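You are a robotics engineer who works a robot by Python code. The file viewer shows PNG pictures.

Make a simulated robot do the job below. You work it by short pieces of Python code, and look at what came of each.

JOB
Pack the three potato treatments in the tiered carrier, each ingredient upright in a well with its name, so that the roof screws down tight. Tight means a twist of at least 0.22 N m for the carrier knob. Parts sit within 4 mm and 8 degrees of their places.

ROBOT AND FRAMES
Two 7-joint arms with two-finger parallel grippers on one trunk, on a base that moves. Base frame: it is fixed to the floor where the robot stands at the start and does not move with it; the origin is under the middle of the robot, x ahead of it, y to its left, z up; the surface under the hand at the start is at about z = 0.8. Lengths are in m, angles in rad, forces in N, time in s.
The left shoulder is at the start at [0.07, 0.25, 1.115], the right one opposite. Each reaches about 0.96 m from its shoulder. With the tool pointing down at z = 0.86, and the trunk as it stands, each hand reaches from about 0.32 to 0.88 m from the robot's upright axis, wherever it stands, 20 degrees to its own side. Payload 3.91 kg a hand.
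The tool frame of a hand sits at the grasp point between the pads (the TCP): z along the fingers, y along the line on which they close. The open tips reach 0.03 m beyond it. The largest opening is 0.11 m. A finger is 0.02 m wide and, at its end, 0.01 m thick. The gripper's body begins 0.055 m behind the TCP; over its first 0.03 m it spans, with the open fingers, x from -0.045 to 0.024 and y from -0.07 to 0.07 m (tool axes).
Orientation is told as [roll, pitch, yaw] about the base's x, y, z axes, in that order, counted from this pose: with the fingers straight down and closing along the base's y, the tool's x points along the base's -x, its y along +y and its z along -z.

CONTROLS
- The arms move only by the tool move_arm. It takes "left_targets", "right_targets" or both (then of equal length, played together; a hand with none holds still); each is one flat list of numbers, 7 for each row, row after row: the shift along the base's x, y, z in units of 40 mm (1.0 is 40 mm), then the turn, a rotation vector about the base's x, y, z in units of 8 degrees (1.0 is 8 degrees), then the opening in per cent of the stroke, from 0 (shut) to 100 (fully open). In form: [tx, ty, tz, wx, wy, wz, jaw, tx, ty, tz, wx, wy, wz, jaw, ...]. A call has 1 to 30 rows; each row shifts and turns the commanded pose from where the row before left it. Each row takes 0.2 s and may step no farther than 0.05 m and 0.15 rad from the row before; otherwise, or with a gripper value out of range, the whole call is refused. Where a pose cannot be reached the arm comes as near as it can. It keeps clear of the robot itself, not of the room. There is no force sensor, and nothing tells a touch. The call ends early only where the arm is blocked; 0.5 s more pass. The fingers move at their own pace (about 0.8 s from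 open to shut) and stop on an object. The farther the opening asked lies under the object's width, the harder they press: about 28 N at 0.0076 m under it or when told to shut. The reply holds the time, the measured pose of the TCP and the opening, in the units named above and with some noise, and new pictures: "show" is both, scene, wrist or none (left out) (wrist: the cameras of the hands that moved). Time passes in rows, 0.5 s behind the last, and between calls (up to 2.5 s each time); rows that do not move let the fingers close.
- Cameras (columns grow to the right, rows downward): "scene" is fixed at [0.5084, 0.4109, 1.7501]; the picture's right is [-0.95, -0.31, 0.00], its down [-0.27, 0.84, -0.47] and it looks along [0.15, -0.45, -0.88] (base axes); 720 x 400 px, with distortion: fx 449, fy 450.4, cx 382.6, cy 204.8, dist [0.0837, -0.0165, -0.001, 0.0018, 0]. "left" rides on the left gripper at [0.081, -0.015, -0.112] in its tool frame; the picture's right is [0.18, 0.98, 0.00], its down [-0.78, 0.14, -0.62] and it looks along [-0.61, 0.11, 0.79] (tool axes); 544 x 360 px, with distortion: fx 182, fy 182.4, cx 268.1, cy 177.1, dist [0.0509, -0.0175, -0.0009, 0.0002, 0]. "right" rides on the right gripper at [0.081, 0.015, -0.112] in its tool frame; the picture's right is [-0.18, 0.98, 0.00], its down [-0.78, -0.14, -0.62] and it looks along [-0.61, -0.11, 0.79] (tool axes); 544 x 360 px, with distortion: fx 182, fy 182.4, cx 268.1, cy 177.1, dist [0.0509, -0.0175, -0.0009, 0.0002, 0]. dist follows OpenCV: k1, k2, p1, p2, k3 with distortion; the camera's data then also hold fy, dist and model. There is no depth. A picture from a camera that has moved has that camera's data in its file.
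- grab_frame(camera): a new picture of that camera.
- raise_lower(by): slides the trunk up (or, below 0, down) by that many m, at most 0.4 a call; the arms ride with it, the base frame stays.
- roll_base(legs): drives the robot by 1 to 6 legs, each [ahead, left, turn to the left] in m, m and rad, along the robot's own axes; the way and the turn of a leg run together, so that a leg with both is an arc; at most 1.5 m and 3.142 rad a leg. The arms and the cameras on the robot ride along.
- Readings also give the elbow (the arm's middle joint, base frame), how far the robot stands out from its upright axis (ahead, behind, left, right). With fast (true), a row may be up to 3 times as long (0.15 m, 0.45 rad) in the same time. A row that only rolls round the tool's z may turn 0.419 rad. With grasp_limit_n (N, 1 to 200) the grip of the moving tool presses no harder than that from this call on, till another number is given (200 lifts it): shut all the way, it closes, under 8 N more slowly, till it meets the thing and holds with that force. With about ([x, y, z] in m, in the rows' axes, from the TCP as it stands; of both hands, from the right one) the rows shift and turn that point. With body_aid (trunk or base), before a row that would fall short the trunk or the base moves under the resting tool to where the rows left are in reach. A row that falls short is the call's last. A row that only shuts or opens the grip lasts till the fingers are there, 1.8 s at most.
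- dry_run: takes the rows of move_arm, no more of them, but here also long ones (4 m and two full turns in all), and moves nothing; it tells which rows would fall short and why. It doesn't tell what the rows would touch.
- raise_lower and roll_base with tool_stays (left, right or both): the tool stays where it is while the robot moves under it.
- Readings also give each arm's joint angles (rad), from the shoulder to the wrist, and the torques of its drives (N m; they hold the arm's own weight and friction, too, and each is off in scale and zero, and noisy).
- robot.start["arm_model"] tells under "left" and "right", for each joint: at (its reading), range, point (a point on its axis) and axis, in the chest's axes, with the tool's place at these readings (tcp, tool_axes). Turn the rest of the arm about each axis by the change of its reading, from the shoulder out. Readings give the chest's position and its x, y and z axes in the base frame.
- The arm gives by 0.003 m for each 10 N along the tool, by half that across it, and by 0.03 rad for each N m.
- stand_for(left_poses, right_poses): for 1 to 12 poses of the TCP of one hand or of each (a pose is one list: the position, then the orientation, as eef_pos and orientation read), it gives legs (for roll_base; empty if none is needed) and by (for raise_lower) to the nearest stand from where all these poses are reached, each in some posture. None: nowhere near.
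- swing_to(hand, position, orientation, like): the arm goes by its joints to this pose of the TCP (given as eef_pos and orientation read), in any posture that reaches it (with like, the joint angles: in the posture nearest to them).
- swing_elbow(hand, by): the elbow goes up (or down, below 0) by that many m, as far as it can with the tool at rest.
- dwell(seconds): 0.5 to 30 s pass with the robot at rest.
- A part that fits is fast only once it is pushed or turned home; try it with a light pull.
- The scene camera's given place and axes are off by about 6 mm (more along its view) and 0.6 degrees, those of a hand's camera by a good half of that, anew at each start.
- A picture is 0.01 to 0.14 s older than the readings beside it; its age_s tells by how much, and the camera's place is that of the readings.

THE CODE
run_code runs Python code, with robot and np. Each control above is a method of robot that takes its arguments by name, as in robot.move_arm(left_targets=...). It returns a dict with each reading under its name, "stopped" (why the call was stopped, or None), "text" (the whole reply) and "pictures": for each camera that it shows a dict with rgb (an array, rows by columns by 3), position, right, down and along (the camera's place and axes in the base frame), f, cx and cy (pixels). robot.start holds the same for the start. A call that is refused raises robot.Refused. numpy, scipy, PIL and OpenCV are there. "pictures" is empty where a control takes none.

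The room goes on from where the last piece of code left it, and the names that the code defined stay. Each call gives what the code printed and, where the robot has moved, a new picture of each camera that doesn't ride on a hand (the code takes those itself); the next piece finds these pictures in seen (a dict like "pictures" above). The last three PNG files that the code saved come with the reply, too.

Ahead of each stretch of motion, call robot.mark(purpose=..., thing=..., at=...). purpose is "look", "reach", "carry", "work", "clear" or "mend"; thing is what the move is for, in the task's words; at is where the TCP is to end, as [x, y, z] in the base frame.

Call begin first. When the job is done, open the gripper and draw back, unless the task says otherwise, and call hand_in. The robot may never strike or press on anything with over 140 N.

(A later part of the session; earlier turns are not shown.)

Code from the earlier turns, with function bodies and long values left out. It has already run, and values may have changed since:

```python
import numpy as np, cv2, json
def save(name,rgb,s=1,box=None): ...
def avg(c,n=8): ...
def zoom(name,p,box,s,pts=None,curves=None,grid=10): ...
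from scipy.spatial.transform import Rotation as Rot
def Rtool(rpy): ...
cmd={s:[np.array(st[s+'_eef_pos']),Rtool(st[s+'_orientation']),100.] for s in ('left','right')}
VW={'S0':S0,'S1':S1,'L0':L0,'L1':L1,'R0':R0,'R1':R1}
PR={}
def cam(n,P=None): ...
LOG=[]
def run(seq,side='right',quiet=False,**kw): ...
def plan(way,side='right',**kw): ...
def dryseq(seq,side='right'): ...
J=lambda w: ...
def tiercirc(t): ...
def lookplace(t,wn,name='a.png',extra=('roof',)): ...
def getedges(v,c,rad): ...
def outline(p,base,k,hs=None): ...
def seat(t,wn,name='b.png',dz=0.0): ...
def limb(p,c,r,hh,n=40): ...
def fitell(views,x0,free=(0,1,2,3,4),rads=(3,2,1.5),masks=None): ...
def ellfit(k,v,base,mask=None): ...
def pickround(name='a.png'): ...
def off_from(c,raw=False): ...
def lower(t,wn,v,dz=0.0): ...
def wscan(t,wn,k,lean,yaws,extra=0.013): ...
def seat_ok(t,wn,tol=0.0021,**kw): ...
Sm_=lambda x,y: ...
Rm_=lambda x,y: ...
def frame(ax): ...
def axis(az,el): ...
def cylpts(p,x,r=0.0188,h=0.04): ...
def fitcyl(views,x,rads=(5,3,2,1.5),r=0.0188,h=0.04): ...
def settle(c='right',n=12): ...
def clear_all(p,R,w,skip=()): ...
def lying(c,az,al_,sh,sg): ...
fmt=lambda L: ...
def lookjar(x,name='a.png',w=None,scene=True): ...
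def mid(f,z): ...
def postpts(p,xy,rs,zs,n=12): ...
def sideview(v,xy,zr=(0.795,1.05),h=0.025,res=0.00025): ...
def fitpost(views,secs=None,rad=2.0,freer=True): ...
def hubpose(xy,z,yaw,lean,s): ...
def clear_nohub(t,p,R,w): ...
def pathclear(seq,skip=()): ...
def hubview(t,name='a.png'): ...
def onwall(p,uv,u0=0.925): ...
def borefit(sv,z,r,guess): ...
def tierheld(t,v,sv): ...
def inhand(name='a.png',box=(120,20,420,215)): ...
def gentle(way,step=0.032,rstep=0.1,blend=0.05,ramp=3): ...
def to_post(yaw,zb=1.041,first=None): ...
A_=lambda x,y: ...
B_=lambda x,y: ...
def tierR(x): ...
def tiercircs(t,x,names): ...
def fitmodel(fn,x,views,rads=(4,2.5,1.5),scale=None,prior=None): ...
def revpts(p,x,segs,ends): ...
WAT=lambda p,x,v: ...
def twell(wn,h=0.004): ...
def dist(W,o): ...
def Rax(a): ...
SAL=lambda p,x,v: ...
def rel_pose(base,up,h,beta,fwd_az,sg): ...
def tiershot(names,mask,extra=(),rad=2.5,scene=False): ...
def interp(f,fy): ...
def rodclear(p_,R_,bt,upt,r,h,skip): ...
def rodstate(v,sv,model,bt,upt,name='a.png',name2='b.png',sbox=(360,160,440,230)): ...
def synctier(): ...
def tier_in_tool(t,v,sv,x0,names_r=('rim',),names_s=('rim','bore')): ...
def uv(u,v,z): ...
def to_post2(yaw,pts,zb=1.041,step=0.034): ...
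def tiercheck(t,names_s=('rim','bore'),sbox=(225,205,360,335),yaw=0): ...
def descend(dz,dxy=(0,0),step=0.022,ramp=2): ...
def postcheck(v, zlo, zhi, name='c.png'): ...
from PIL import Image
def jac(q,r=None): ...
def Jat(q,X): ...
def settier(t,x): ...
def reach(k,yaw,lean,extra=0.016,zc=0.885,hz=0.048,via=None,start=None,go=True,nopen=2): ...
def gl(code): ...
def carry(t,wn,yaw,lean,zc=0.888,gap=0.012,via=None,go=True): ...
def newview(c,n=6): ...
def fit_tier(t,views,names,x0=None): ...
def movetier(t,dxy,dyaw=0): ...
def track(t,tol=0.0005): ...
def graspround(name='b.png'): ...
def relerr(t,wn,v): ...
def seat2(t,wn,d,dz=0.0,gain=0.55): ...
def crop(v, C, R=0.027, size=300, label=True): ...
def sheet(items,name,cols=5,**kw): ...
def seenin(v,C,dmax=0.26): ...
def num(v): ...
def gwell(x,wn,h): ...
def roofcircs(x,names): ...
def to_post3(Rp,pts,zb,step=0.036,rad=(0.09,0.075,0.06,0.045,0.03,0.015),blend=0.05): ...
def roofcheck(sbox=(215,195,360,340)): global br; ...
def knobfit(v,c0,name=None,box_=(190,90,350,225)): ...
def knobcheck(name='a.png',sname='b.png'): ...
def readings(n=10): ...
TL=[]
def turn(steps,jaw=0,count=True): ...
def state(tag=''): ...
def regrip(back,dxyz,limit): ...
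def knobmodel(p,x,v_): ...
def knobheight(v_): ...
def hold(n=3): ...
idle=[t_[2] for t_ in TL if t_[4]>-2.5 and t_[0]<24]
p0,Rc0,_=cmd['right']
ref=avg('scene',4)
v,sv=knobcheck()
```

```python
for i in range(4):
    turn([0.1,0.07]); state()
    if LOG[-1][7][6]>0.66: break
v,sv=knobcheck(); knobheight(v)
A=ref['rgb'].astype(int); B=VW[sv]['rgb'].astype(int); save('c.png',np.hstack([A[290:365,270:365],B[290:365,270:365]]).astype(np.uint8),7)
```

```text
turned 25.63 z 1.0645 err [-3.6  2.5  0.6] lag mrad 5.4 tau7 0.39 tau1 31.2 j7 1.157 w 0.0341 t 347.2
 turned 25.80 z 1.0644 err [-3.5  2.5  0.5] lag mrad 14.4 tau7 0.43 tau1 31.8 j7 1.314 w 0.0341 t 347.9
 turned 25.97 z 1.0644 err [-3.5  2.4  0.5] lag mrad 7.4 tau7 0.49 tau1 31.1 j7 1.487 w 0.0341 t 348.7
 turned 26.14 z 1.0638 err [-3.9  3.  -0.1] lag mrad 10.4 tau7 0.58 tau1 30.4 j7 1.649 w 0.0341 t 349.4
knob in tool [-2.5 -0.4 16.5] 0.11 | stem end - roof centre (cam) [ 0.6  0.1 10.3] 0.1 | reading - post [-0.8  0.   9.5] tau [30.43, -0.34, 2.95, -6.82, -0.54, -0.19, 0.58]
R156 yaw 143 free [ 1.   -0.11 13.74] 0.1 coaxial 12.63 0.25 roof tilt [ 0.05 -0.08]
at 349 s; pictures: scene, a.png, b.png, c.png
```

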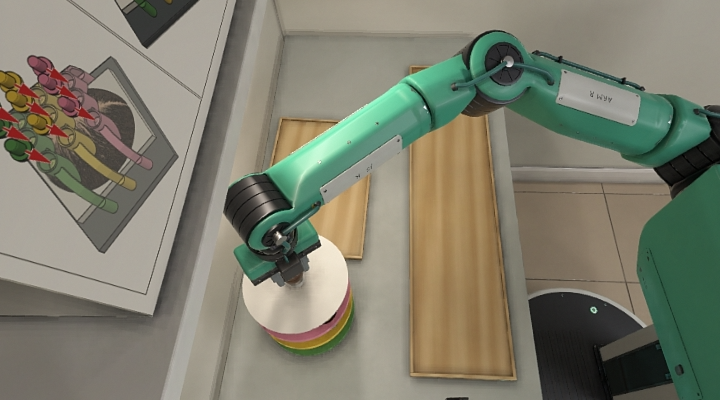

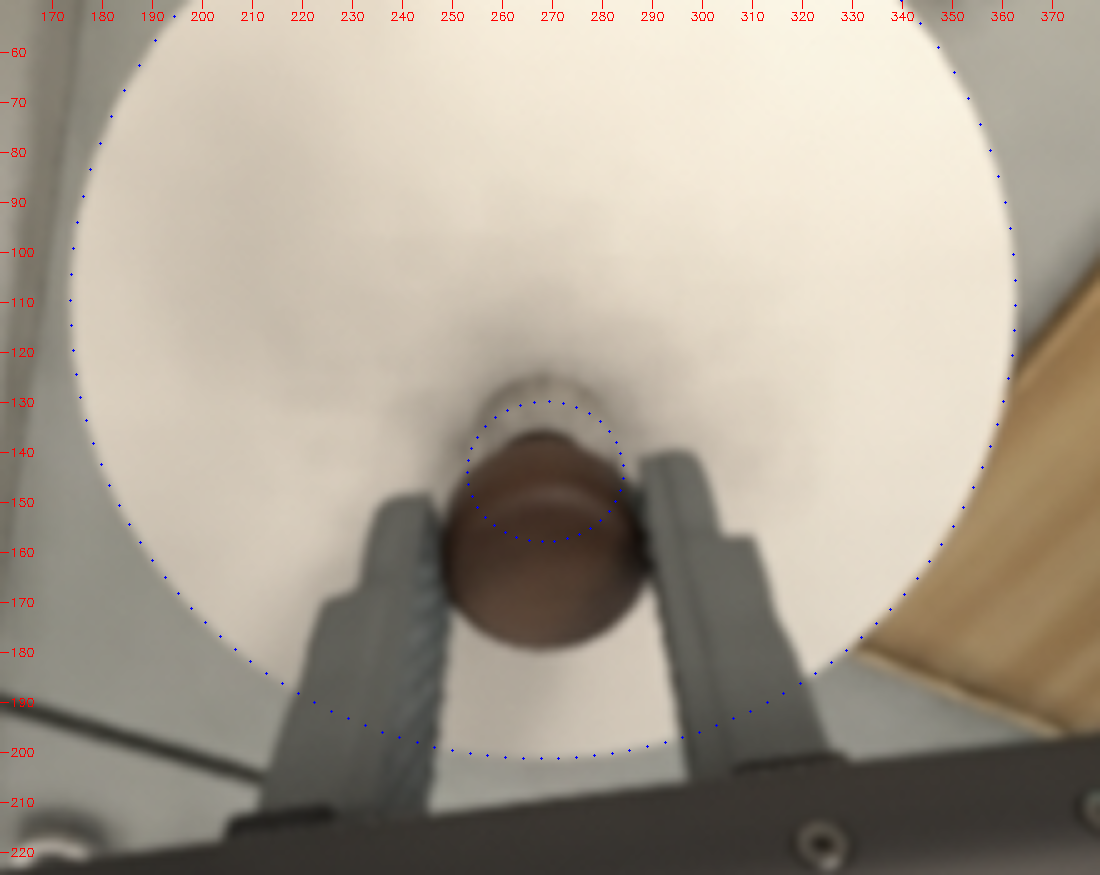

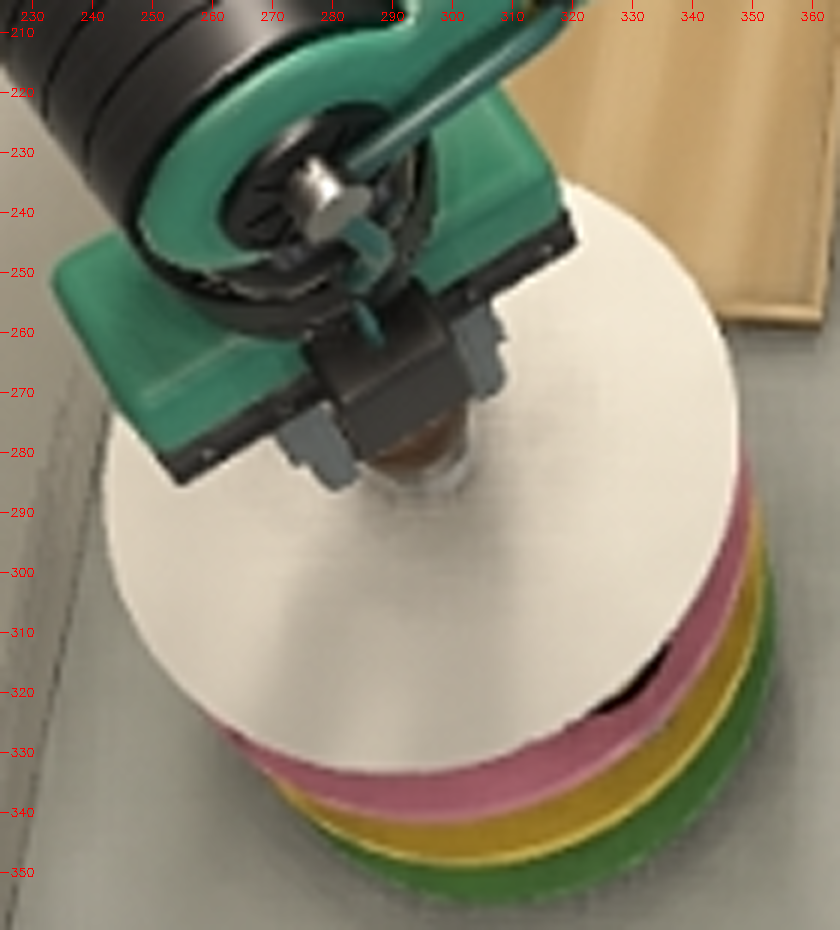

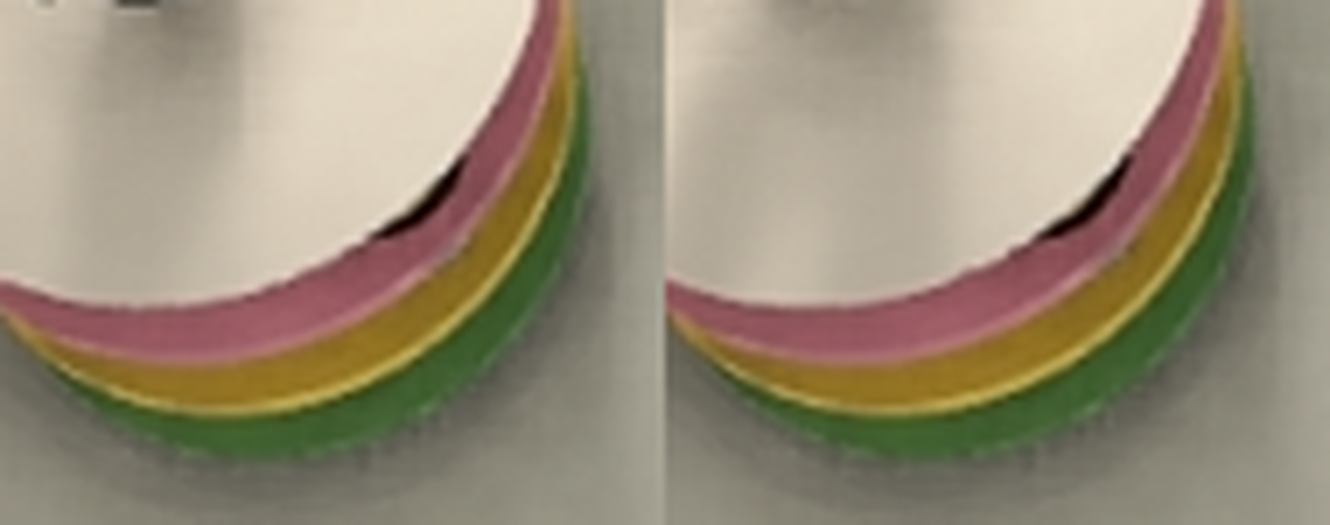

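```python
for i in range(2):
    turn([0.11,0.08]); state()
    if LOG[-1][7][6]>0.7: break
T=np.array(TL); m=T[:,0]>25.2; print('loaded readings',T[m,2],'lag',np.round(T[m,3]*1000,1)); print('fit',np.polyfit(T[m,0]-T[-1,0],T[m,2],1))
```

```text
turned 26.33 z 1.0638 err [-3.9  2.6 -0.1] lag mrad 15.4 tau7 0.60 tau1 32.0 j7 1.826 w 0.0341 t 350.2
 turned 26.52 z 1.0639 err [-4.2  2.9 -0. ] lag mrad 15.4 tau7 0.50 tau1 31.7 j7 2.011 w 0.0341 t 350.9
loaded readings [0.34 0.54 0.39 0.43 0.49 0.58 0.6  0.5 ] lag [ 5.6  7.6  5.4 14.4  7.4 10.4 15.4 15.4]
fit [0.1389 0.5704]
at 351 s; pictures: scene
```

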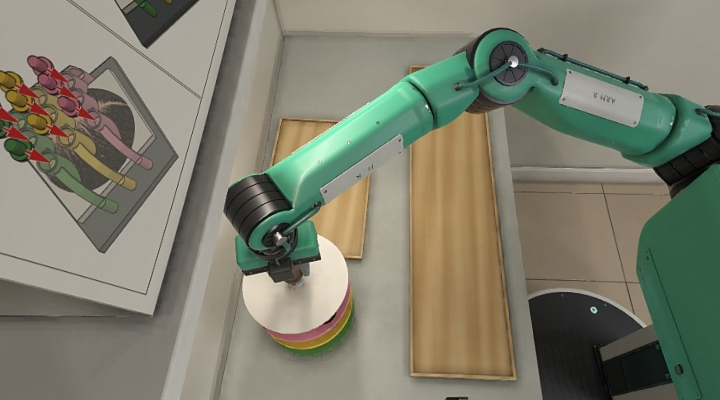

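```python
p0,Rc0,_=cmd['right']; jo=J(0.07); end=np.array([0.60,-0.02,1.10])
seq=[(p0,Rc0,jo)]+plan([(p0+[0,0,0.05],Rc0,jo),(end,Rc0,J(0.09))],blend=0.03)
d=dryseq(seq); print(len(seq),d,[np.round(s[0],3).tolist() for s in seq[:6]]); assert d.startswith('every')
robot.mark(purpose='clear',thing='carrier knob',at=[float(a) for a in end])
run(seq)
v=newview('right',5); lv=newview('left',8); sv=newview('scene',5)
C=np.r_[PR['post'],0.93]
ims=[crop(v_,C,R=0.15,size=750)[0] for v_ in (v,lv)]; Image.fromarray(np.hstack(ims)).save('a.png')
zoom('b.png',cam(sv),(225,205,365,365),6)
```

```text
10 every row is in reach [[0.731, 0.215, 1.064], [0.731, 0.215, 1.084], [0.722, 0.198, 1.113], [0.703, 0.164, 1.111], [0.683, 0.129, 1.109], [0.664, 0.095, 1.107]]
t 354.6 rows 10 pos [ 0.5966 -0.016   1.1015] err mm [-3.4  4.   1.5] rot mrad [2. 5. 3.] w 0.0902 q [2.36, 0.784, -2.147, 1.813, -1.047, 1.482, 2.236]
at 355 s; pictures: scene, a.png, b.png
```

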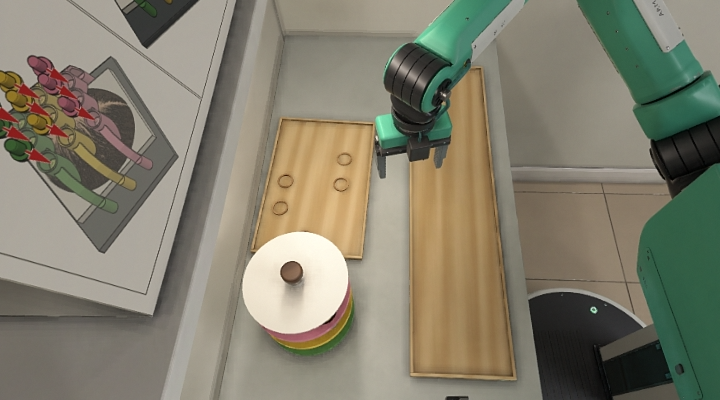

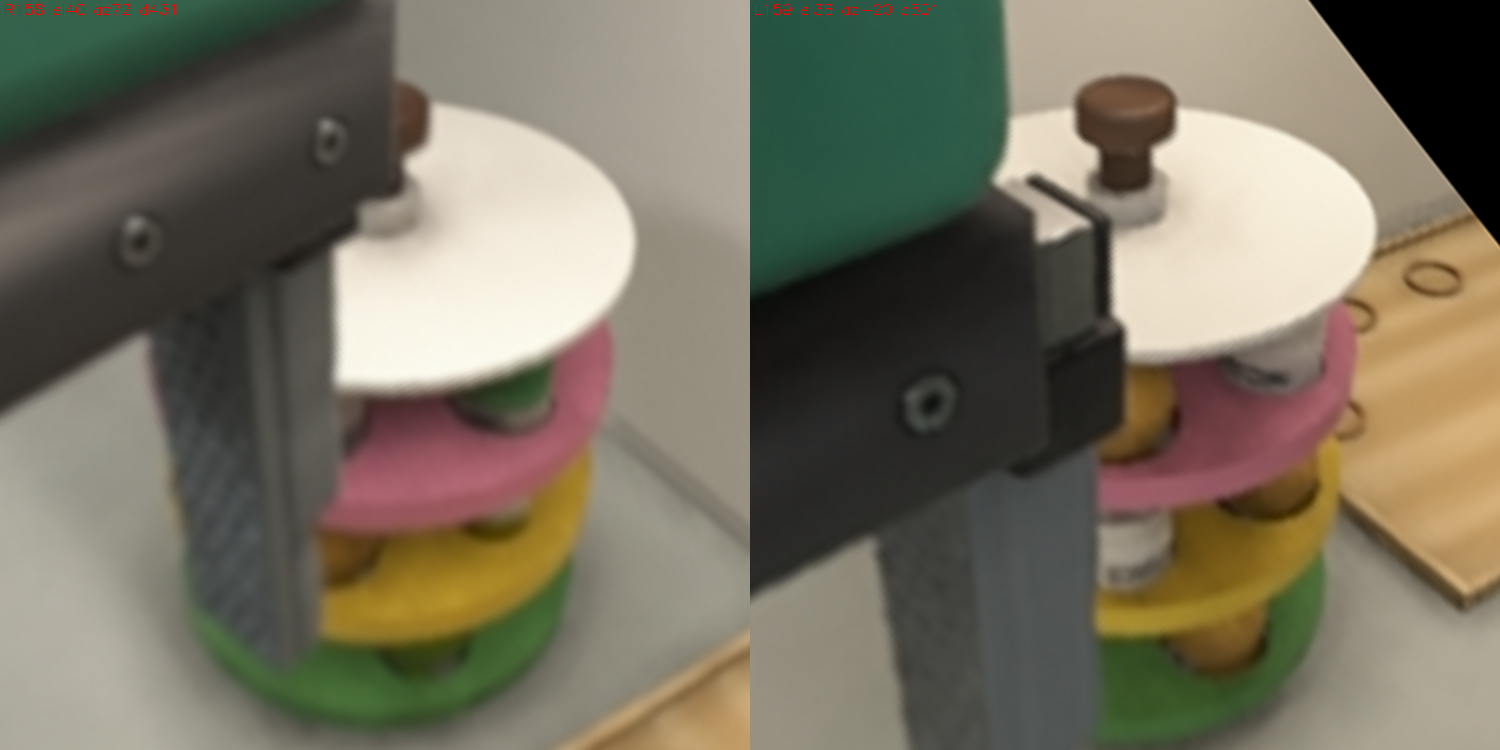

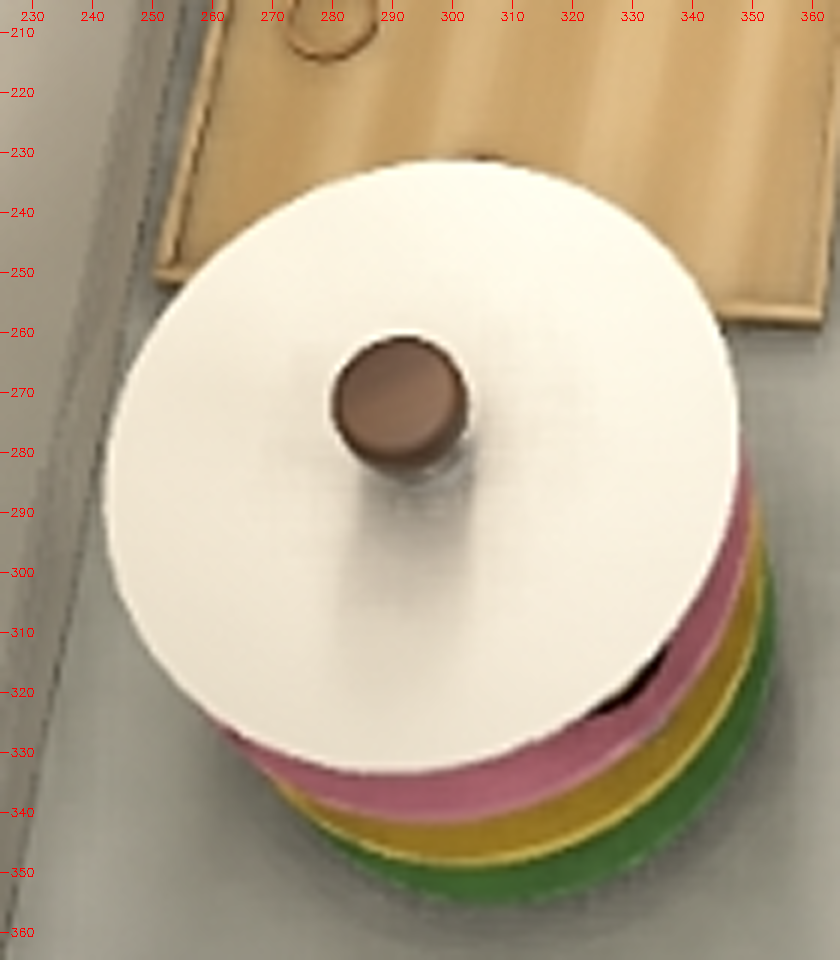

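Request:
hand_in()

```text
Handed in.
```

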